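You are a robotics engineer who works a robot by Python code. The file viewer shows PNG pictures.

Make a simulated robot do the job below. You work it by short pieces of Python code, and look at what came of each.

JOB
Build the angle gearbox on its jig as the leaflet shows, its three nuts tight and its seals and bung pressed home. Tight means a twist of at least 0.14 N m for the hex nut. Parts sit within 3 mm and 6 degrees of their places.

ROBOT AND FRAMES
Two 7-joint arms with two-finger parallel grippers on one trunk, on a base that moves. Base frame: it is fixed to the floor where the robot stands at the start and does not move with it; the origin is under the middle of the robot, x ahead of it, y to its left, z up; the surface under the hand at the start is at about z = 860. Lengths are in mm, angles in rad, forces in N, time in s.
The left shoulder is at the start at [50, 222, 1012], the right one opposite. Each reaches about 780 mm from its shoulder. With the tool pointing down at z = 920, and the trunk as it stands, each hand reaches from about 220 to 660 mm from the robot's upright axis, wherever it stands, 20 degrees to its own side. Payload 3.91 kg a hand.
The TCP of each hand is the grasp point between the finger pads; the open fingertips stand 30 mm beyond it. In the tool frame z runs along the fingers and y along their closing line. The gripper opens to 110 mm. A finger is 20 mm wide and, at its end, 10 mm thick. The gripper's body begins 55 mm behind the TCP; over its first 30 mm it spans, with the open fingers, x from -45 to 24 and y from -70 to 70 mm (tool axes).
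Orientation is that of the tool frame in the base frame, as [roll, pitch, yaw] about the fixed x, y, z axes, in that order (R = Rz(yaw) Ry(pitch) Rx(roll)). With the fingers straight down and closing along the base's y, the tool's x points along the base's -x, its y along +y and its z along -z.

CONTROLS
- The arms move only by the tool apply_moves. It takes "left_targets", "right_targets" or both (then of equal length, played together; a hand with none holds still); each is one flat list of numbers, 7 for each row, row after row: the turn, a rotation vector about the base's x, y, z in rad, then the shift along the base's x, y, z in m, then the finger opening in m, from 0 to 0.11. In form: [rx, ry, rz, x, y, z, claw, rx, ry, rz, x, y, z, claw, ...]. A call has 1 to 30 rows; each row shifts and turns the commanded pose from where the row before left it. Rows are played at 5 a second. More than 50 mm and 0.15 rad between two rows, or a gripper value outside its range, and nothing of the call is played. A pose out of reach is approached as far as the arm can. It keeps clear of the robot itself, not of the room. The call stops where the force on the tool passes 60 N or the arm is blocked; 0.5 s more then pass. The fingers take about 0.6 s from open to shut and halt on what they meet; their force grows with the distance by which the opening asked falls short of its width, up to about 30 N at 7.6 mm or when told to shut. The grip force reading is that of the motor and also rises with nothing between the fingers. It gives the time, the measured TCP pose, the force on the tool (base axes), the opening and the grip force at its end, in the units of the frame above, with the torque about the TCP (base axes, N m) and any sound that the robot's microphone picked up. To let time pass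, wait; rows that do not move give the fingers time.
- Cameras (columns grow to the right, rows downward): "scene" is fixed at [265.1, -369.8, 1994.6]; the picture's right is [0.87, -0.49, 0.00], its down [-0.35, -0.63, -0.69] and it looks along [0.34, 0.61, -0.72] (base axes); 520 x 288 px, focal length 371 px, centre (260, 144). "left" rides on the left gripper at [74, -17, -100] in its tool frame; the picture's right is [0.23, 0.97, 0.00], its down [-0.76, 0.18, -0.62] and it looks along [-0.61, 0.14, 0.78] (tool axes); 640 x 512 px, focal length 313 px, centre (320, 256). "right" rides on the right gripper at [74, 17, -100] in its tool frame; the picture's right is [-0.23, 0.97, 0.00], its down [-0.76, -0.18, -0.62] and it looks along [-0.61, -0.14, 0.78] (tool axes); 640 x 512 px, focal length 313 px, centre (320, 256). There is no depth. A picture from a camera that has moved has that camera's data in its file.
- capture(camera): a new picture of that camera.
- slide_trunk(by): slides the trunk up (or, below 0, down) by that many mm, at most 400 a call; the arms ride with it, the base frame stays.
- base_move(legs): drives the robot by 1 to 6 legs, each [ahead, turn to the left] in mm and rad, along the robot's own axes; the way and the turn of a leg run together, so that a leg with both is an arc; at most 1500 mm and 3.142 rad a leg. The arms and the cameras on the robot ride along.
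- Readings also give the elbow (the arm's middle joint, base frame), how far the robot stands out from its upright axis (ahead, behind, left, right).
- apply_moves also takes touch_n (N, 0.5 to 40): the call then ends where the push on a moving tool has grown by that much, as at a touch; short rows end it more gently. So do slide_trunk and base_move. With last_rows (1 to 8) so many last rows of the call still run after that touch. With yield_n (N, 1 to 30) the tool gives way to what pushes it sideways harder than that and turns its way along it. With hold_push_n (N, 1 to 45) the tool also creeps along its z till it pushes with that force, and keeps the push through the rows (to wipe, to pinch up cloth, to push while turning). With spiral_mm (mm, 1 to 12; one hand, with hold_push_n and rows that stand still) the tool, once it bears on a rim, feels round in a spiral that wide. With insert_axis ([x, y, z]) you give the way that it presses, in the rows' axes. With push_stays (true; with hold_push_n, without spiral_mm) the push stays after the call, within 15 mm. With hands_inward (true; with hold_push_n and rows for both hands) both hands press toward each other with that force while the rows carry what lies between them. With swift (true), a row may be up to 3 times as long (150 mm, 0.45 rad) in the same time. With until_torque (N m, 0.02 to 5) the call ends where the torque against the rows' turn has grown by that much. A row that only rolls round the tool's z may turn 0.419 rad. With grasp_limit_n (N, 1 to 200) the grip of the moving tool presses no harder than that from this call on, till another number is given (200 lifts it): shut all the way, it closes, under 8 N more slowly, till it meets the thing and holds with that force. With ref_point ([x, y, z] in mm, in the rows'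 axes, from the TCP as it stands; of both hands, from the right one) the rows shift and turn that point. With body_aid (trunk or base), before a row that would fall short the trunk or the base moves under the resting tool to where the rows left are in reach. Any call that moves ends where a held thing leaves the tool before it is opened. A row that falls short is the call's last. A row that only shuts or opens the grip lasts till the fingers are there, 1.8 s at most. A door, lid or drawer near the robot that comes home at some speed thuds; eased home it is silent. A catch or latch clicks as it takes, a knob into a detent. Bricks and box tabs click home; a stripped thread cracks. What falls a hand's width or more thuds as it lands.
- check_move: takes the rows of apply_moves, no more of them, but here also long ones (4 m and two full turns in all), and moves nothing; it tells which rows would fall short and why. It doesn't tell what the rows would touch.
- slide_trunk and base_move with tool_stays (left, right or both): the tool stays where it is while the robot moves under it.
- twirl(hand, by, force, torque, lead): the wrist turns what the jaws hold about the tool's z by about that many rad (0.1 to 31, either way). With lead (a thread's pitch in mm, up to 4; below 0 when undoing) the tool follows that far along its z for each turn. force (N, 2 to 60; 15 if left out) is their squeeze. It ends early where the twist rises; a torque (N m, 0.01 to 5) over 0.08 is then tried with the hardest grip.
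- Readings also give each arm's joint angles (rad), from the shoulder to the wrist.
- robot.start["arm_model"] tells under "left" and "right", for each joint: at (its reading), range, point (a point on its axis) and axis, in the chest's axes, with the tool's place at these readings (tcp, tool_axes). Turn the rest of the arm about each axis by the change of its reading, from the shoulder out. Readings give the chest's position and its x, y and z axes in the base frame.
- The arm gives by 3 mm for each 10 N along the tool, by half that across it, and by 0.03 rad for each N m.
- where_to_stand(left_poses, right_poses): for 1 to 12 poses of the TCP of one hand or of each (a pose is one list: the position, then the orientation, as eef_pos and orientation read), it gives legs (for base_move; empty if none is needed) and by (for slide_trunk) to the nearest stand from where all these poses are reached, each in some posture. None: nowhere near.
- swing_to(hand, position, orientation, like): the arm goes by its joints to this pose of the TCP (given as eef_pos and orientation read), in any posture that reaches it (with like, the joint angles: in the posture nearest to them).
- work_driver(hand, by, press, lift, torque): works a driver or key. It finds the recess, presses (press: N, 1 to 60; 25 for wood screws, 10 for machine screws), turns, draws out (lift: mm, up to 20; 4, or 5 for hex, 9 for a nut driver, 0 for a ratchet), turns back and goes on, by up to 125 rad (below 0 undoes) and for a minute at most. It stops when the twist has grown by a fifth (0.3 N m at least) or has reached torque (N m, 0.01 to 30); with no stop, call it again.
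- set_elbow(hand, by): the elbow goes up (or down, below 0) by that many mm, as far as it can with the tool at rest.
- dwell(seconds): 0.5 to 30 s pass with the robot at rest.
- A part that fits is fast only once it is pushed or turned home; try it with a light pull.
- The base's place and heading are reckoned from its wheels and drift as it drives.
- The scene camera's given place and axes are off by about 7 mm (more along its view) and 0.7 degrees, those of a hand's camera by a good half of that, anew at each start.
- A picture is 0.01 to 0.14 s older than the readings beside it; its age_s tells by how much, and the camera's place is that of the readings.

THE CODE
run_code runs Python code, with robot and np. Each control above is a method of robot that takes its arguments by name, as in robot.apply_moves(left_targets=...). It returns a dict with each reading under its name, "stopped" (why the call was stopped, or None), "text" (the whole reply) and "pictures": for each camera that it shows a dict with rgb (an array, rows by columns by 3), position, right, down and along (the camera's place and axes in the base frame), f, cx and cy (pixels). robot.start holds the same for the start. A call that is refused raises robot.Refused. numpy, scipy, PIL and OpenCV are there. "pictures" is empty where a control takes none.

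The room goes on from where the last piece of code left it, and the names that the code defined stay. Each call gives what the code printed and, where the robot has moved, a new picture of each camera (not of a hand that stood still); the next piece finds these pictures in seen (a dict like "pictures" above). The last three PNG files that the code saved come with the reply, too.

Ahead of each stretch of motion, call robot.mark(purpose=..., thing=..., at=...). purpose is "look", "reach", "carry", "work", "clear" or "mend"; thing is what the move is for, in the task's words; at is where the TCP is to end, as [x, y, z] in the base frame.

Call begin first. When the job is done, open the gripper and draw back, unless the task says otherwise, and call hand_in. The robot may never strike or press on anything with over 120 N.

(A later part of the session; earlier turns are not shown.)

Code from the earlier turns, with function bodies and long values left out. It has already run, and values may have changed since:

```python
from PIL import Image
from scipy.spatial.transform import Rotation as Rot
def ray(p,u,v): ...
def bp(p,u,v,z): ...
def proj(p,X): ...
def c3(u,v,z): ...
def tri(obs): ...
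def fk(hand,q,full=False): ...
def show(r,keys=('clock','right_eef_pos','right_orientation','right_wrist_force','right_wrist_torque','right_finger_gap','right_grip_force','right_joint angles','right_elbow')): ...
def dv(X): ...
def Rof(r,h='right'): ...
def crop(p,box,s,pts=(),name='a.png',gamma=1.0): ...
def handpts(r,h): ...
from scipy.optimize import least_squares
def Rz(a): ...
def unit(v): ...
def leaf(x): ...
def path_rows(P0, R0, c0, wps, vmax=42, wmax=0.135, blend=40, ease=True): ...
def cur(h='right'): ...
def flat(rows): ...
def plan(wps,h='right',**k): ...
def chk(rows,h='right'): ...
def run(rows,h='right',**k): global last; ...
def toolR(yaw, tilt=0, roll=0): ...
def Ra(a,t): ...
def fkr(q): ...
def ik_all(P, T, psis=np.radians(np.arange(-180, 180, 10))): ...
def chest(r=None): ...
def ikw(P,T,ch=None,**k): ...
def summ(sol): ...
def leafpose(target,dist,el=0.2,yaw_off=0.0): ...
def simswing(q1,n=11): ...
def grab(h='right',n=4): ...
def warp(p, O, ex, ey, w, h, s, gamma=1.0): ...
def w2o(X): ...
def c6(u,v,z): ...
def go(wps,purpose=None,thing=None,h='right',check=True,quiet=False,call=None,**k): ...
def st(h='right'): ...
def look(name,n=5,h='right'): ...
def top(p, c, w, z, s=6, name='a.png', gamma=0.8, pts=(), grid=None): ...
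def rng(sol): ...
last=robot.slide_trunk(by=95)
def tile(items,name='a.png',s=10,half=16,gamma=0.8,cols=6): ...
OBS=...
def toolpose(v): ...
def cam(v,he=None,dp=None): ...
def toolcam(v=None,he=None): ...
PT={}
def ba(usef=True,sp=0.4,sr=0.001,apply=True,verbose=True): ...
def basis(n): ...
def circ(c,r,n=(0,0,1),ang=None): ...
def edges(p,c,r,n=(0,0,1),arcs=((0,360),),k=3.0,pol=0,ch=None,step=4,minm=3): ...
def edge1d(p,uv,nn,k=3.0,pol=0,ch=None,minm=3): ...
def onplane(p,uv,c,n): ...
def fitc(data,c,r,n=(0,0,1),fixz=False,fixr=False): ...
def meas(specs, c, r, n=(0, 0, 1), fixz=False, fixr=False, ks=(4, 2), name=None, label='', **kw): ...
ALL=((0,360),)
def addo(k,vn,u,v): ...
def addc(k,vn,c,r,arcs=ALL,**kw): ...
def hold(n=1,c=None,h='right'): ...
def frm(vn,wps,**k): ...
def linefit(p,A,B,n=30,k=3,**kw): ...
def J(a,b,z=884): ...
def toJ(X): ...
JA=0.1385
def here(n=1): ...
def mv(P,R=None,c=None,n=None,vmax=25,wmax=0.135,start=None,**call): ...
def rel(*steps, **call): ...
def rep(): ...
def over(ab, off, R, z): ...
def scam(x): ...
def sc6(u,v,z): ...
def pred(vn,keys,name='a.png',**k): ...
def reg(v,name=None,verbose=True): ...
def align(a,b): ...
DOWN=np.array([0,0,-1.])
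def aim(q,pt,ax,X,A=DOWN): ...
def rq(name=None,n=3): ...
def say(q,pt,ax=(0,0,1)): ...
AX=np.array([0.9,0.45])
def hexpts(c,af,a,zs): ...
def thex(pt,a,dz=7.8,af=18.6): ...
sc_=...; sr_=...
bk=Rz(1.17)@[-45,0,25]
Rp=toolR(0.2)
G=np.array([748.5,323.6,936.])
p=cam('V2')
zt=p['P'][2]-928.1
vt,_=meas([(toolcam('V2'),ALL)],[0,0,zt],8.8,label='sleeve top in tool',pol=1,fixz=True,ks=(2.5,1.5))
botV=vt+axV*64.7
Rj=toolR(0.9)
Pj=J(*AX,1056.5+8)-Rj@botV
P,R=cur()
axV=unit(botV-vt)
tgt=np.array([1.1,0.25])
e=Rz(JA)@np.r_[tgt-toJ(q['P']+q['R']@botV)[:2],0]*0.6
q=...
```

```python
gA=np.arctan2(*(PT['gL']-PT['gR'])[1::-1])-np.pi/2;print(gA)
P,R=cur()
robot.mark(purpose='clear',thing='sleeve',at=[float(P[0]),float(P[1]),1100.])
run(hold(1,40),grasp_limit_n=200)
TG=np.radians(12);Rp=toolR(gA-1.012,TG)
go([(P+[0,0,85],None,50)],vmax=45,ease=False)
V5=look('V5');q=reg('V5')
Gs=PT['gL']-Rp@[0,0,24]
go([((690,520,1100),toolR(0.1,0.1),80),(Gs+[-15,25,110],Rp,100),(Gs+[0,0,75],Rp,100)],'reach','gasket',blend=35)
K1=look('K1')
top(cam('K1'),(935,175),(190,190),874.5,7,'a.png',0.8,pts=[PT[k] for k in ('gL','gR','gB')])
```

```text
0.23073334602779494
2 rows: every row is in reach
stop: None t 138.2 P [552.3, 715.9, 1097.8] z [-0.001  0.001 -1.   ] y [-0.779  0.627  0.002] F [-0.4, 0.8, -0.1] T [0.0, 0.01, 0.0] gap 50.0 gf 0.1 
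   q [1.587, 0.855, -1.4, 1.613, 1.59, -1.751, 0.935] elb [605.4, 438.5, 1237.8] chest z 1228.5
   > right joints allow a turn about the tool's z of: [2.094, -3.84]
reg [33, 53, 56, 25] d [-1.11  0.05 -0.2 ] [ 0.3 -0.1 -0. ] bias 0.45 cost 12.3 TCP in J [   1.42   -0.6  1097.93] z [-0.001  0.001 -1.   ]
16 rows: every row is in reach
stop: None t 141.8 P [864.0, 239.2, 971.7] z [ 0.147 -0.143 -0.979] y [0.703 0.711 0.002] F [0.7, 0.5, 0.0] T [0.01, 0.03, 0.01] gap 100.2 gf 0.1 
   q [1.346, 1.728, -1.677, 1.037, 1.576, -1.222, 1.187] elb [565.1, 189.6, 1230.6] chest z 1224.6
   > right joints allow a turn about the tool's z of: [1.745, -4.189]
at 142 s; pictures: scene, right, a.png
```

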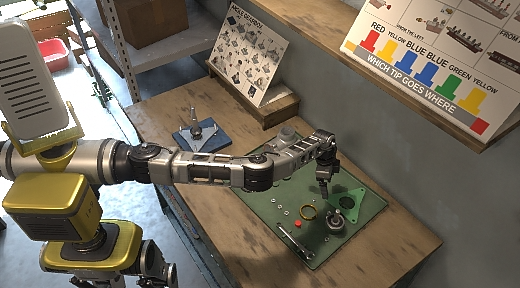

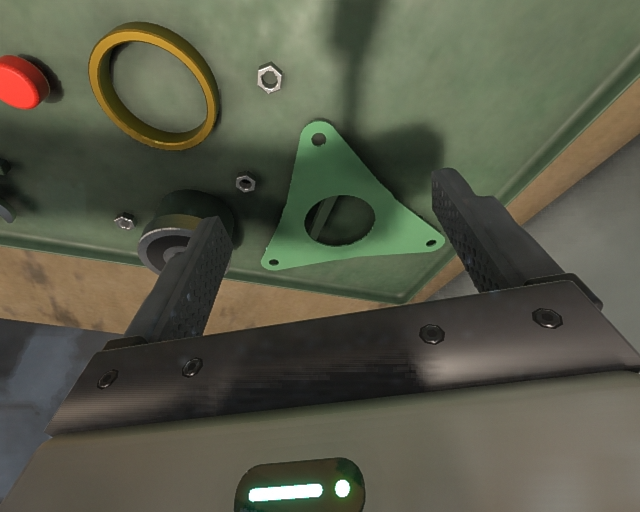

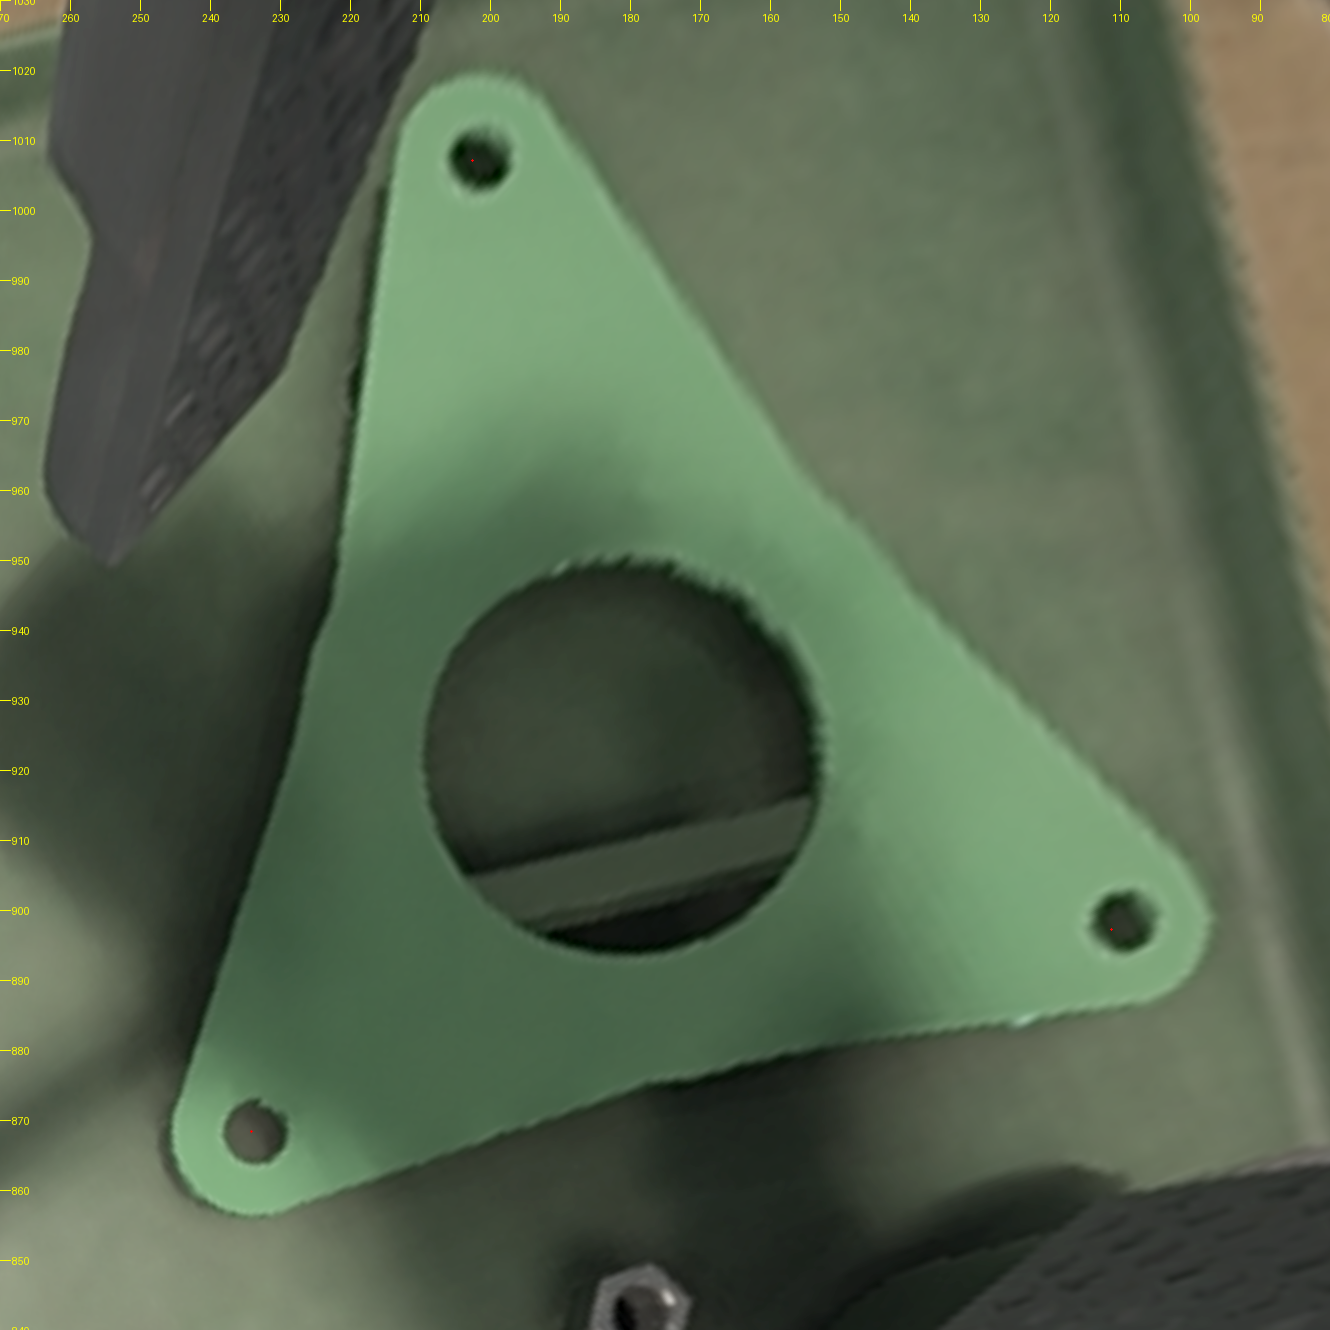

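```python
it=[addc(k,'K1',PT[k],4.6,pol=1,ks=(3,1.5)) for k in ('gL','gR','gB')]
for k in ('nutA','nutB'): it.append(addc(k,'K1',PT[k],3.6,pol=1,ks=(2,1.5)))
tile(it,'a.png',s=11)
for k in ('nutA','nutB'): OBS[k]=[o for o in OBS[k] if o[0]!='K1']
gc_,gr_=meas([('K1',ALL),('T2',ALL),('S1',ALL),('S2',ALL)],[922,181,874.5],28.2,pol=1,label='big hole',ks=(3,1.5))
ba(True,verbose=False);print({k:PT[k].round(2) for k in ('gL','gB','gR')})
for z in (874.5,875,875.5):
    h=[bp(cam('K1'),*[o for o in OBS[k] if o[0]=='K1'][0][1:],z) for k in ('gL','gR','gB')];print(z,np.round(h,1).tolist(),[np.linalg.norm(h[i]-h[j]).round(2) for i,j in ((0,1),(0,2),(1,2))])
# studs on the jig from several views
SV={'L':[('C5',387.5,278.9)],'R':[('C5',309.3,108.4)],'B':[('C5',191,276)]}
it=[]
for k,ab in dict(L=(-39,63.6),R=(-39,-63.9),B=(87.5,0)).items():
    for vn in ('V4','S4','B6','M6','M8','G8'):
        uv=proj(cam(vn),J(*ab,926.3))
        if 15<uv[0]<625 and 15<uv[1]<300: it.append((vn,*uv))
tile(it,'b.png',s=9,half=17,cols=6)
```

```text
gL K1 c [868.59 232.99 873.37] dia 9.21 err 0.05 n 90
gR K1 c [897.76 110.68 875.65] dia 8.67 err 0.09 n 90
gB K1 c [1007.3   201.28  874.3 ] dia 8.45 err 0.11 n 90
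nutA K1 c [827.33 247.53 870.34] dia 8.85 err 0.12 n 66
nutB K1 c [843.14 175.12 870.02] dia 8.34 err 0.09 n 90
big hole c [922.01 181.38 873.83] dia 56.92 err 0.25 n 360
cost 42.07365525570515 dof 69 dC [ 2.614 -2.182 -1.692] +- [0.316 0.226 0.525] rot [-1.246 -1.596 -2.858] +- [1.062 1.674 1.058] finger [-0.274  0.846 -0.067]
{'gL': array([868.39, 233.6 , 873.51]), 'gB': array([1007.02,  201.98,  874.53]), 'gR': array([897.82, 110.2 , 875.  ])}
874.5 [[868.1, 234.0, 874.5], [898.2, 109.7, 874.5], [1007.0, 201.8, 874.5]] [np.float64(127.87), np.float64(142.62), np.float64(142.57)]
875 [[867.9, 234.2, 875.0], [897.9, 110.3, 875.0], [1006.4, 202.1, 875.0]] [np.float64(127.52), np.float64(142.22), np.float64(142.18)]
875.5 [[867.7, 234.4, 875.5], [897.7, 110.8, 875.5], [1005.9, 202.4, 875.5]] [np.float64(127.17), np.float64(141.83), np.float64(141.78)]
at 142 s; pictures: a.png, b.png
```

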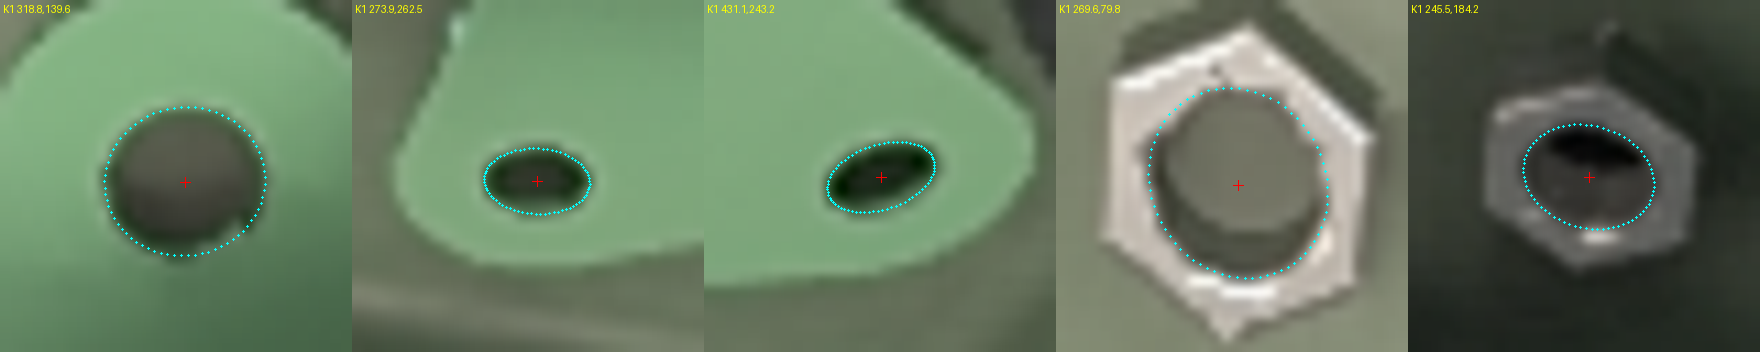

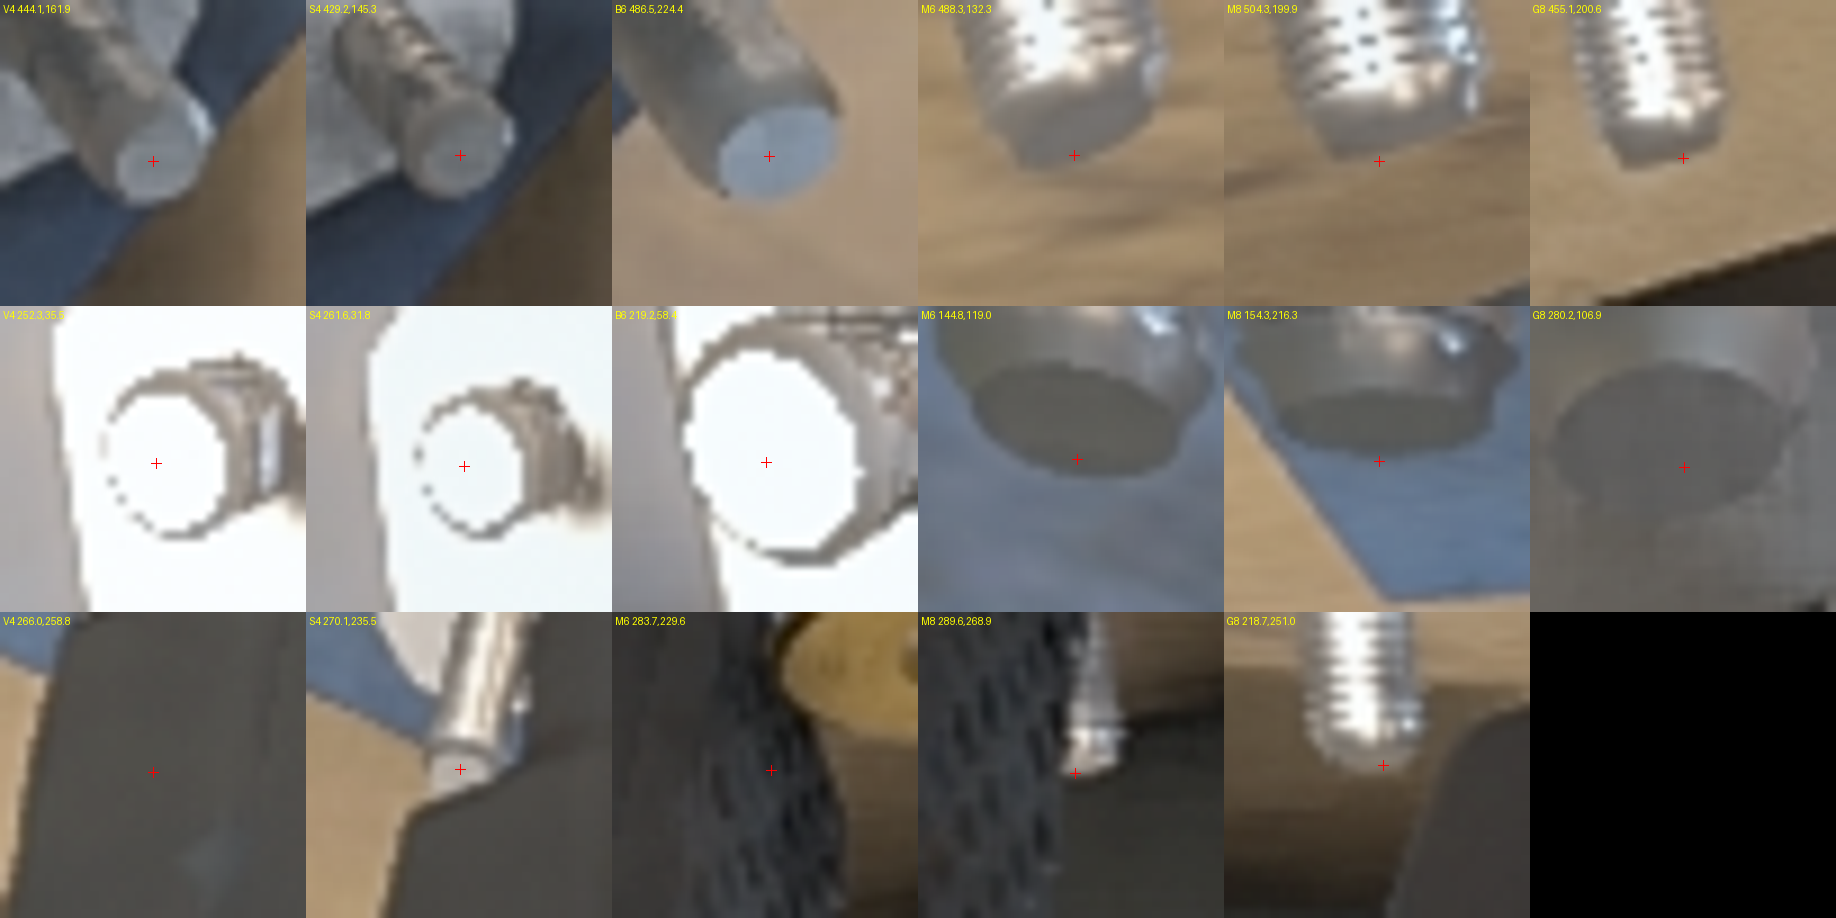

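```python
SV={'L':[('C5',387.5,278.9),('V4',444.6,162.3),('S4',428.8,145.6),('B6',487.6,224.1),('M6',488.8,130),('M8',504.4,197.3)],
'R':[('C5',309.3,108.4),('V4',253.5,35.8),('S4',262.3,32),('B6',220,57.4),('M6',144.7,114.7),('M8',154.6,212)],
'B':[('C5',191,276),('S4',270.3,235.6),('G8',217,250.4),('M8',291.3,268)]}
for vn in ('C5','V4','S4','B6','M6','M8','G8','S3','V5'): reg(vn)
STUD={}
for k,o in SV.items():
    X,e=tri([(cam(a),u,v) for a,u,v in o]);STUD[k]=X;print(k,toJ(X).round(2),np.round(e,1).tolist())
b2,_=meas([('S3',((130,330),)),('B6',((100,360),)),('C5',((140,400),))],J(*AX,896.3),23.8,label='pocket',pol=1,ks=(1.5,1));print(toJ(b2))
GH={k:bp(cam('K1'),*[o for o in OBS['g'+k] if o[0]=='K1'][0][1:],874.6) for k in 'LRB'}
Rp=toolR(-0.766,TG);ptK=np.array([1.0,0,22.3]);Gs=GH['L']-[0,0,0.7]-Rp@ptK;print(Gs,(Gs+Rp@[10,0,30])[2],(Gs+Rp@[-10,0,30])[2])
robot.mark(purpose='reach',thing='gasket',at=[float(x) for x in Gs])
q=mv(Gs+[0,0,12],Rp,52,vmax=25,start=cam('K1'))
q=mv(Gs,Rp,46,vmax=5,start=q,touch_n=2)
K2=look('K2');print({k:(q['R'].T@(GH[k]-q['P'])).round(1) for k in 'LRB'})
```

```text
reg [24, 37, 38] d [-0.69 -0.61 -0.19] [-0.4  0.5 -0.8] bias 0.44 cost 2.3 TCP in J [-29.4  -26.05 992.37] z [-0.003 -0.005 -1.   ]
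reg [32, 36, 27, 34] d [-0.44 -0.15 -0.29] [-0.7 -0.5 -0.8] bias 0.44 cost 17.6 TCP in J [   1.01    0.42 1012.02] z [ 0. -0. -1.]
reg [33, 35, 30, 28] d [-0.33 -0.22 -0.11] [-0.4 -0.1 -1.7] bias 0.37 cost 12.3 TCP in J [   0.86    1.38 1044.08] z [-0.004 -0.007 -1.   ]
reg [26, 40, 32, 27] d [-0.68 -0.17 -0.87] [ 0.5  1.6 -0.5] bias 0.46 cost 6.8 TCP in J [ -1.11  -0.46 944.99] z [-0.001  0.005 -1.   ]
reg [44, 34, 45] d [-0.86  0.05  0.19] [-0.8  0.7 -1.5] bias 0.2 cost 5.1 TCP in J [-10.69  -5.34 963.85] z [ 0.602  0.299 -0.741]
reg [33, 28, 49] d [-0.92 -0.35 -0.26] [-1.6  0.3 -1. ] bias 0.32 cost 10.0 TCP in J [-12.13  -5.97 934.68] z [ 0.602  0.298 -0.741]
reg [20, 33] d [-0.04 -0.42 -0.61] [-0.5  2.3 -0.6] bias 0.64 cost 9.1 TCP in J [ -4.21 -10.45 948.22] z [ 0.343  0.584 -0.736]
reg [31, 38, 31, 21] d [-0.82 -0.03 -0.19] [ 0.1  1.4 -1.4] bias 0.57 cost 8.2 TCP in J [  -1.87   -0.5  1069.26] z [ 0.006  0.009 -1.   ]
reg [32, 53, 56, 21] d [-1.06  0.08 -0.23] [0.5 0.2 0.2] bias 0.51 cost 8.9 TCP in J [   1.47   -0.57 1097.9 ] z [-0.001  0.001 -1.   ]
L [-38.83  64.39 925.18] [[-0.3, -0.1], [-0.3, -0.3], [0.6, -0.0], [-0.7, 0.1], [0.3, 0.1], [0.5, 0.2]]
R [-38.97 -63.69 924.98] [[0.1, 0.3], [-0.5, -0.4], [-0.0, -0.0], [0.4, 0.3], [0.1, -0.0], [-0.2, -0.1]]
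B [ 88.68   0.59 925.39] [[0.5, 0.1], [-0.0, 0.7], [1.2, -0.3], [-1.6, -0.0]]
pocket c [550.04 717.71 896.53] dia 47.62 err 0.18 n 174
[  0.667   0.237 896.526]
[865.386 236.56  895.921] 864.4970582569899 868.6552920733451
  now [866.47 236.07 908.11] J [ 247.58 -520.48  908.11] z [ 0.147 -0.146 -0.978] F [0.3, -0.4, -0.1] T [0.0, 0.0, -0.02] gap 52.0 None
  now [865.47 239.31 895.86] J [ 247.03 -517.13  895.86] z [ 0.153 -0.151 -0.977] F [-0.3, 0.5, 2.1] T [-0.01, -0.01, 0.0] gap 46.0 None
{'L': array([-0.8, -2. , 21.9]), 'R': array([-106.3,  -70.2,   45.3]), 'B': array([-120. ,   71.6,   48.1])}
at 144 s; pictures: scene, right
```

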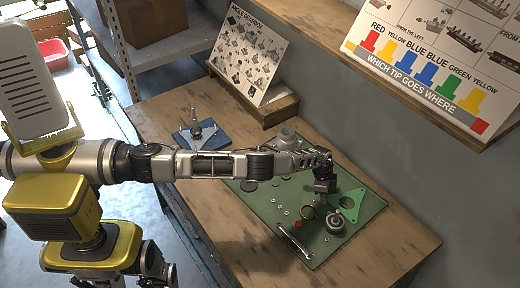

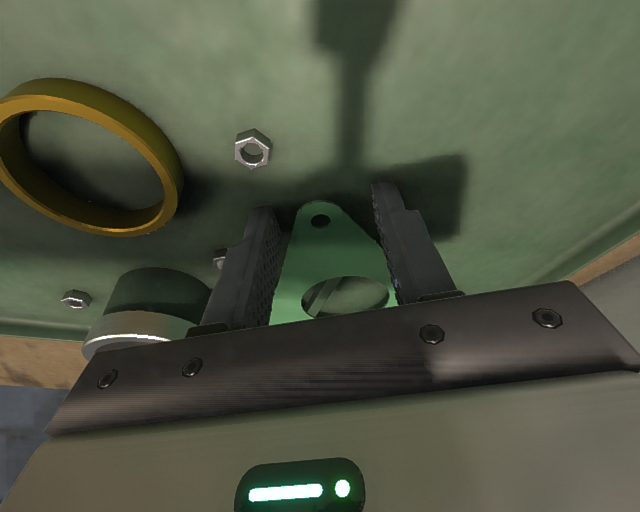

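```python
d=q['R']@[-0.8,-1.8,0]
q=rel((d[0],d[1],0.6,40));K2=look('K2');print({k:(q['R'].T@(GH[k]-q['P'])).round(1) for k in 'LRB'})
q=rel((0,0,0,0),(0,0,0,0),grasp_limit_n=15);K3=look('K3')
if last['right_finger_gap']>25:
    robot.mark(purpose='carry',thing='gasket',at=[865.,237.,935.])
    q=rel((0,0,5),(0,0,15),(0,0,15),(0,0,5));K4=look('K4')
    Image.fromarray(np.hstack([np.array(crop(cam(v),(260,180,410,330),4.2,[],'b.png',0.6)) for v in ('K2','K3','K4')])).save('a.png')
```

```text
now [864.37 236.61 896.05] J [ 245.57 -519.65  896.05] z [ 0.158 -0.143 -0.977] F [0.1, 0.5, 0.4] T [0.0, -0.01, 0.02] gap 40.5 gf 0.1 None
{'L': array([ 0.3,  0.5, 21.9]), 'R': array([-105.5,  -67.6,   44.5]), 'B': array([-118.8,   74.2,   48.5])}
  now [864.36 236.51 896.05] J [ 245.55 -519.75  896.05] z [ 0.158 -0.143 -0.977] F [0.3, 0.9, 0.5] T [0.04, 0.0, 0.0] gap 21.7 gf 13.8 None
at 146 s; pictures: scene, right
```

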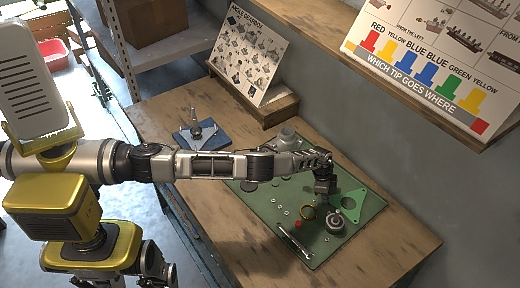

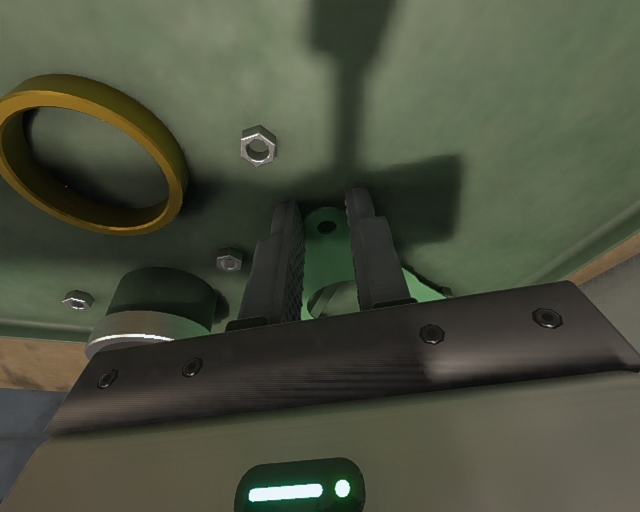

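```python
def holeL(vn,guess):
    p=cam(vn);c,r=meas([(vn,ALL)],bp(p,*guess,874.6),4.6,pol=1,fixz=True,label=vn,ks=(3,1.5));return p['R'].T@(c-p['P'])
print(holeL('K2',(324.5,218)),holeL('K3',(327,227)))
last=robot.dwell(seconds=1.0);st();K4=look('K4');print(holeL('K4',(327,228)))
Image.fromarray(np.hstack([np.array(crop(cam(v),(260,180,410,330),4.2,[],'b.png',0.6)) for v in ('K2','K3','K4')])).save('a.png')
```

```text
K2 c [867.1  235.16 874.6 ] dia 8.19 err 0.4 n 83
K3 c [871.19 230.21 874.6 ] dia 9.24 err 0.11 n 82
[ 1.672  0.694 21.599] [-4.498  0.066 22.939]
stop: None t 146.9 P [864.5, 236.0, 895.8] z [ 0.158 -0.143 -0.977] y [0.697 0.717 0.007] F [0.0, -0.7, -0.3] T [-0.04, 0.01, -0.02] gap 21.5 gf 12.6 
   q [1.204, 1.6, -1.89, 0.908, 1.826, -0.948, 1.136] elb [582.8, 217.3, 1215.6] chest z 1224.6
K4 c [871.17 230.16 874.6 ] dia 9.22 err 0.11 n 83
[-4.485  0.058 22.936]
at 147 s; pictures: scene, b.png, a.png
```

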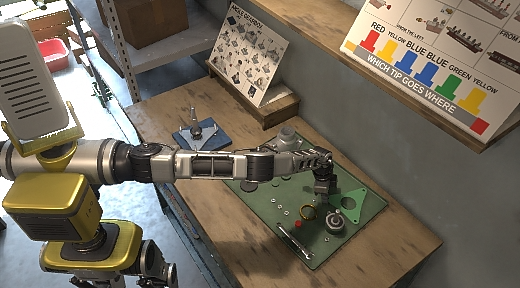

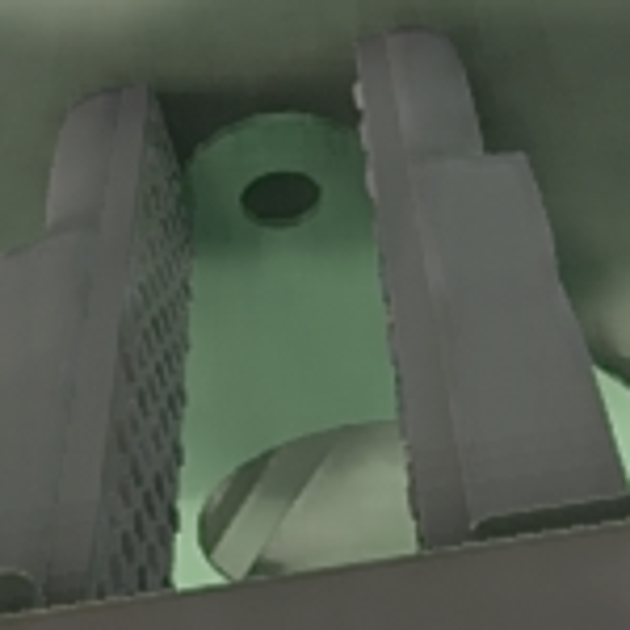

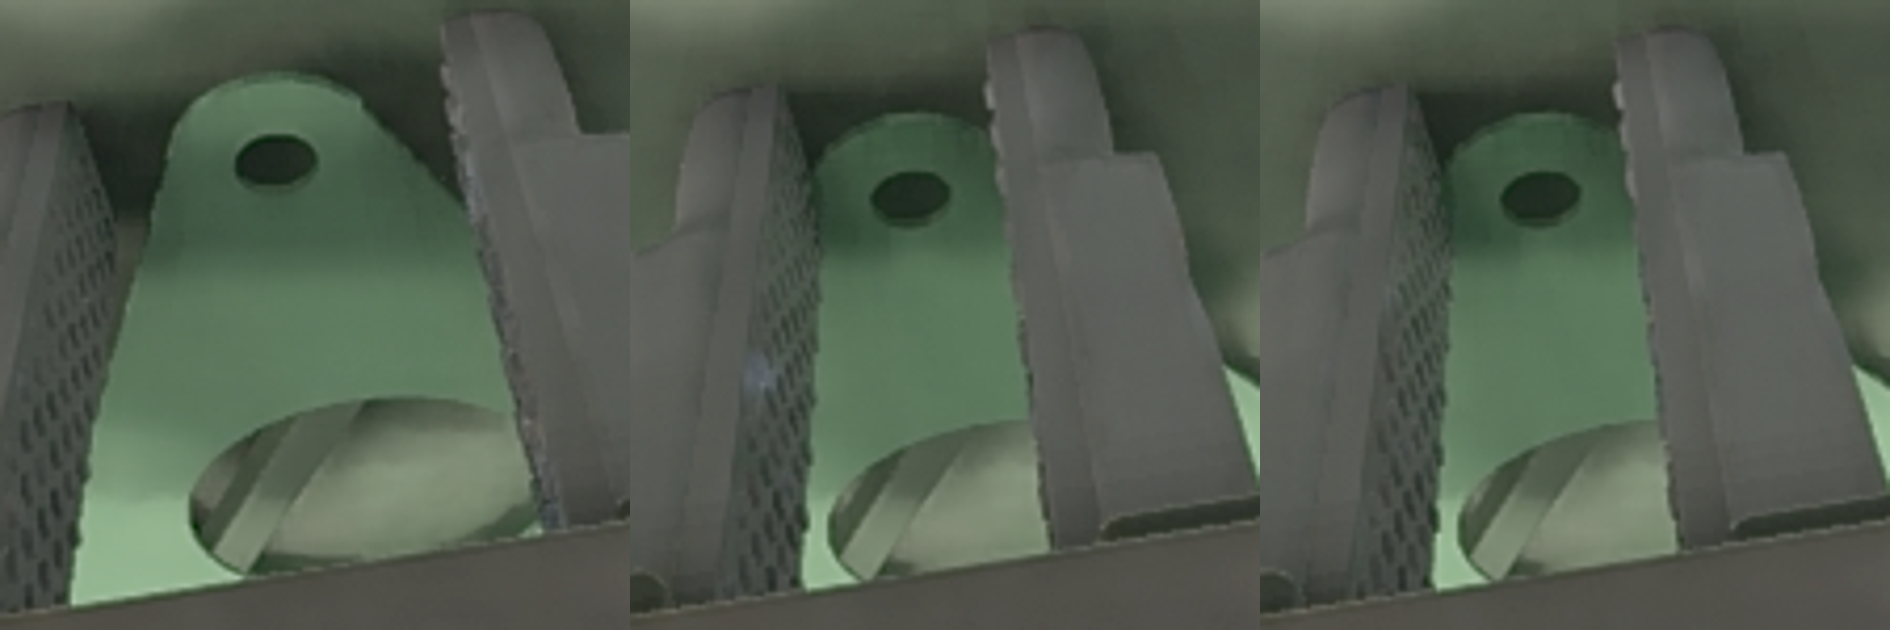

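```python
robot.mark(purpose='carry',thing='gasket',at=[865.,237.,945.])
q=rel((0,0,4),(0,0,12),(0,0,15),(0,0,15),(0,0,4));K5=look('K5')
Image.fromarray(np.hstack([np.array(crop(cam(v),(230,170,480,340),3.8,[],'b.png',0.6)) for v in ('K4','K5')])).save('a.png')
```

```text
now [863.85 236.24 945.72] J [ 245.   -519.95  945.72] z [ 0.158 -0.144 -0.977] F [-0.7, 0.8, -0.9] T [-0.01, 0.01, 0.01] gap 21.3 gf 13.4 None
at 148 s; pictures: scene, right, b.png, a.png
```

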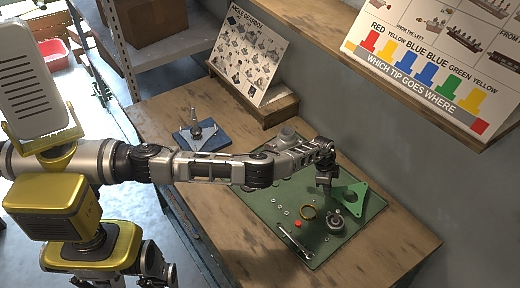

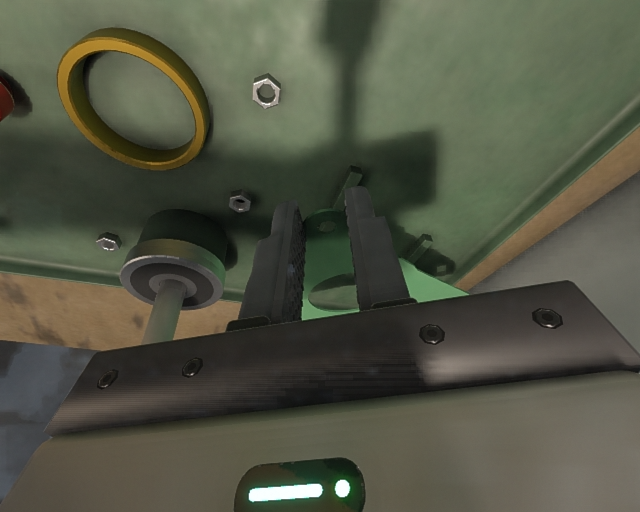

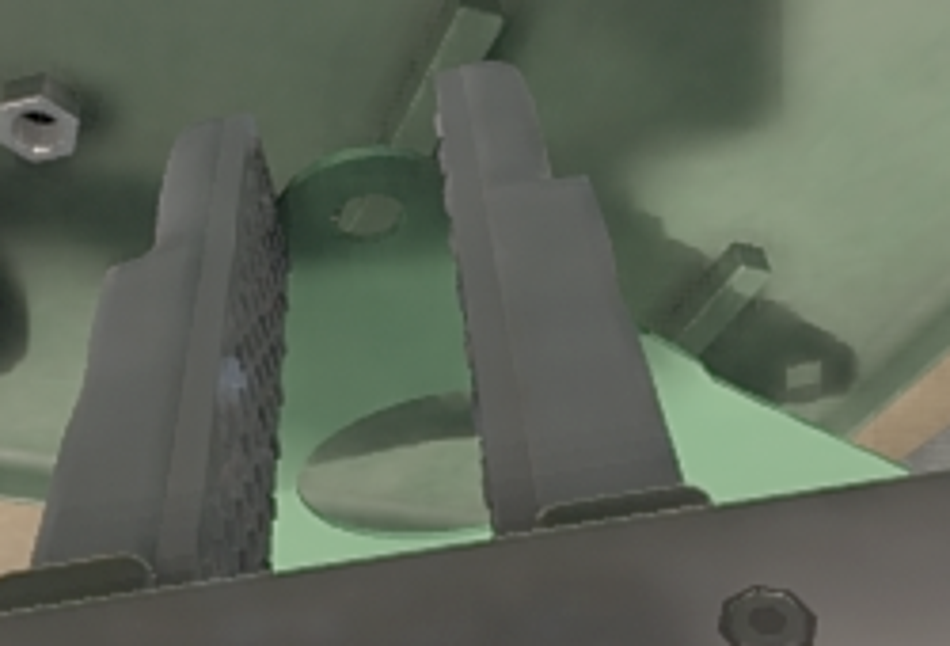

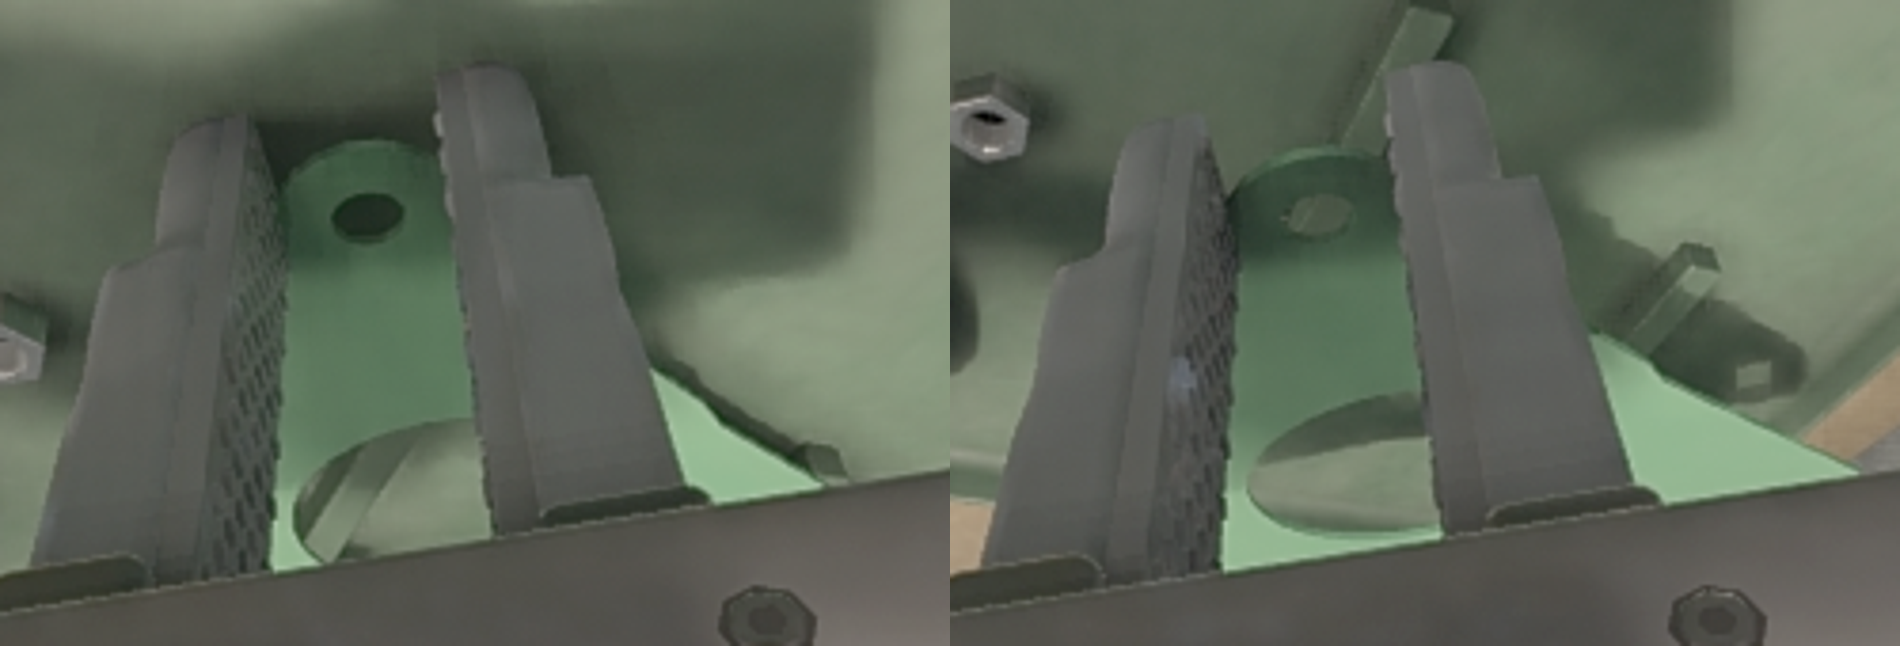

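```python
# gasket model: origin big hole, x to the back hole
gA=np.arctan2(*(GH['L']-GH['R'])[1::-1])-np.pi/2
gc_,gr_=meas([('K1',ALL)],[922,181,874.6],28.3,pol=1,label='big hole',ks=(2,1.5),fixz=True)
GM={k:(GH[k]-gc_)@Rz(gA) for k in 'LRB'};print(gA,GM)
def toG(X): return (X-gc_)@Rz(gA)
def segfit(A_,B_):
    W=toG(linefit(cam('K1'),np.r_[A_,874.6],np.r_[B_,874.6],ch=[-1,2,-1],pol=0,k=2.5));t=np.linspace(0,1,len(W));co=[np.polyfit(t,W[:,i],1) for i in range(2)]
    return np.array([[np.polyval(c,x) for c in co]+[0] for x in (0,1)])
GE=dict(leftrear=segfit((950,221.5),(1005,213.5)),far=segfit((955,151.5),(1010,190)),far2=segfit((910,103.5),(945,139)))
print(GE)
def gfit(vn,x0,name=None,ks=(5,2.5,1.5),use=('leftrear',),arcs=((95,260),)):
    tc=toolcam(vn);x=np.array(x0,float)
    def pose(x): R=Rot.from_rotvec(x[3:]).as_matrix()@RG0;return x[:3]-R@GM['L'],R
    def lcam(x):
        o,R=pose(x);d=dict(tc);d['position']=R.T@(tc['position']-o)
        for k in ('right','down','along'): d[k]=R.T@tc[k]
        return d
    for k in ks:
        p=lcam(x);eL=edges(p,GM['L'],4.6,k=min(k,2),pol=1,ch=[-1,2,-1],step=12,minm=1);eB=edges(p,[0,0,0],gr_,arcs=arcs,k=k,pol=1,ch=[-1,2,-1],minm=1);eS=[]
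        ok=(eB[:,0]<351)&(eB[:,1]<345-0.128*eB[:,0]+8);eB=eB[ok]
        for nme in use:
            uv=proj(p,np.linspace(*GE[nme],30));t=unit(uv[-1]-uv[0]);uv=uv[(uv[:,0]>404)&(uv[:,1]<352-0.128*uv[:,0])]
            eS.append(edge1d(p,uv,np.tile([t[1],-t[0]],(len(uv),1)),k,0,[-1,2,-1],1) if len(uv) else np.zeros((0,2)))
        def f(x):
            p=lcam(x);Z=np.array([0,0,1.]);res=[]
            for e,c,r in ((eL,GM['L'],4.55),(eB,np.zeros(3),gr_)):
                W=onplane(p,e,[0,0,0],Z);Wn=c+(W-c)*r/np.linalg.norm(W-c,axis=1)[:,None];t=proj(p,Wn+np.cross(Z,Wn-c)*0.01)-proj(p,Wn);t/=np.linalg.norm(t,axis=1)[:,None]
                d=e-proj(p,Wn);res+=list(d[:,0]*t[:,1]-d[:,1]*t[:,0])
            for e,nme in zip(eS,use):
                a,b=proj(p,GE[nme]);t=unit(b-a);res+=list((e-a)@[t[1],-t[0]])
            return np.r_[res,(x[:3]-x0[:3])/[0.5,1,0.5],(x[3]-x0[3])/0.02,(x[4:]-x0[4:])/1]
        s=least_squares(f,x,loss='soft_l1',f_scale=0.4,x_scale=[1,1,1,.01,.01,.01]);x=s.x
    print(vn,'L',x[:3].round(2),'rot deg',np.degrees(x[3:]).round(2),'err',np.median(np.abs(s.fun)).round(2),len(eL),len(eB),[len(e) for e in eS])
    if name:
        p=lcam(x);crop(tc,(270,190,490,330),8,np.vstack([proj(p,circ(GM['L'],4.6))[::4],proj(p,circ([0,0,0],gr_))]+[proj(p,np.linspace(*GE[k],12)) for k in GE]),name,0.7)
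    return x,pose(x)
RG0=cam('K4')['R'].T@Rz(gA)
x4,_=gfit('K4',[-4.5,0.06,22.94,0,0,0],'a.png')
x5,_=gfit('K5',[-4.5,0.06,22.94,0,0.12,0])
last=robot.dwell(seconds=1.0);st();K6=look('K6')
x6,_=gfit('K6',x5,'b.png')
```

```text
big hole c [921.6  181.44 874.6 ] dia 56.98 err 0.21 n 90
0.23779763596351144 {'L': array([-39.679,  63.728,   0.   ]), 'R': array([-39.679, -64.07 ,   0.   ]), 'B': array([87.706, -0.224,  0.   ])}
{'leftrear': array([[37.092, 33.019,  0.   ],
       [88.529, 12.53 ,  0.   ]]), 'far': array([[ 25.939, -38.052,   0.   ],
       [ 88.334, -13.008,   0.   ]]), 'far2': array([[-29.928, -72.199,   0.   ],
       [ 12.407, -46.097,   0.   ]])}
K4 L [-4.49  0.19 23.02] rot deg [-0.13  0.07 -0.38] err 0.1 27 26 [11]
K5 L [-4.45 -0.44 22.92] rot deg [ 0.5   6.18 -2.08] err 0.2 19 37 [28]
stop: None t 149.2 P [863.8, 236.6, 944.4] z [ 0.158 -0.143 -0.977] y [0.697 0.717 0.007] F [-0.1, -1.1, -0.8] T [0.02, 0.0, -0.01] gap 21.3 gf 12.9 
   q [1.269, 1.698, -1.731, 1.005, 1.655, -1.112, 1.173] elb [573.0, 196.9, 1226.9] chest z 1224.6
K6 L [-4.38 -0.38 22.92] rot deg [ 0.66  6.2  -2.07] err 0.2 21 37 [29]
at 149 s; pictures: scene, a.png, b.png
```

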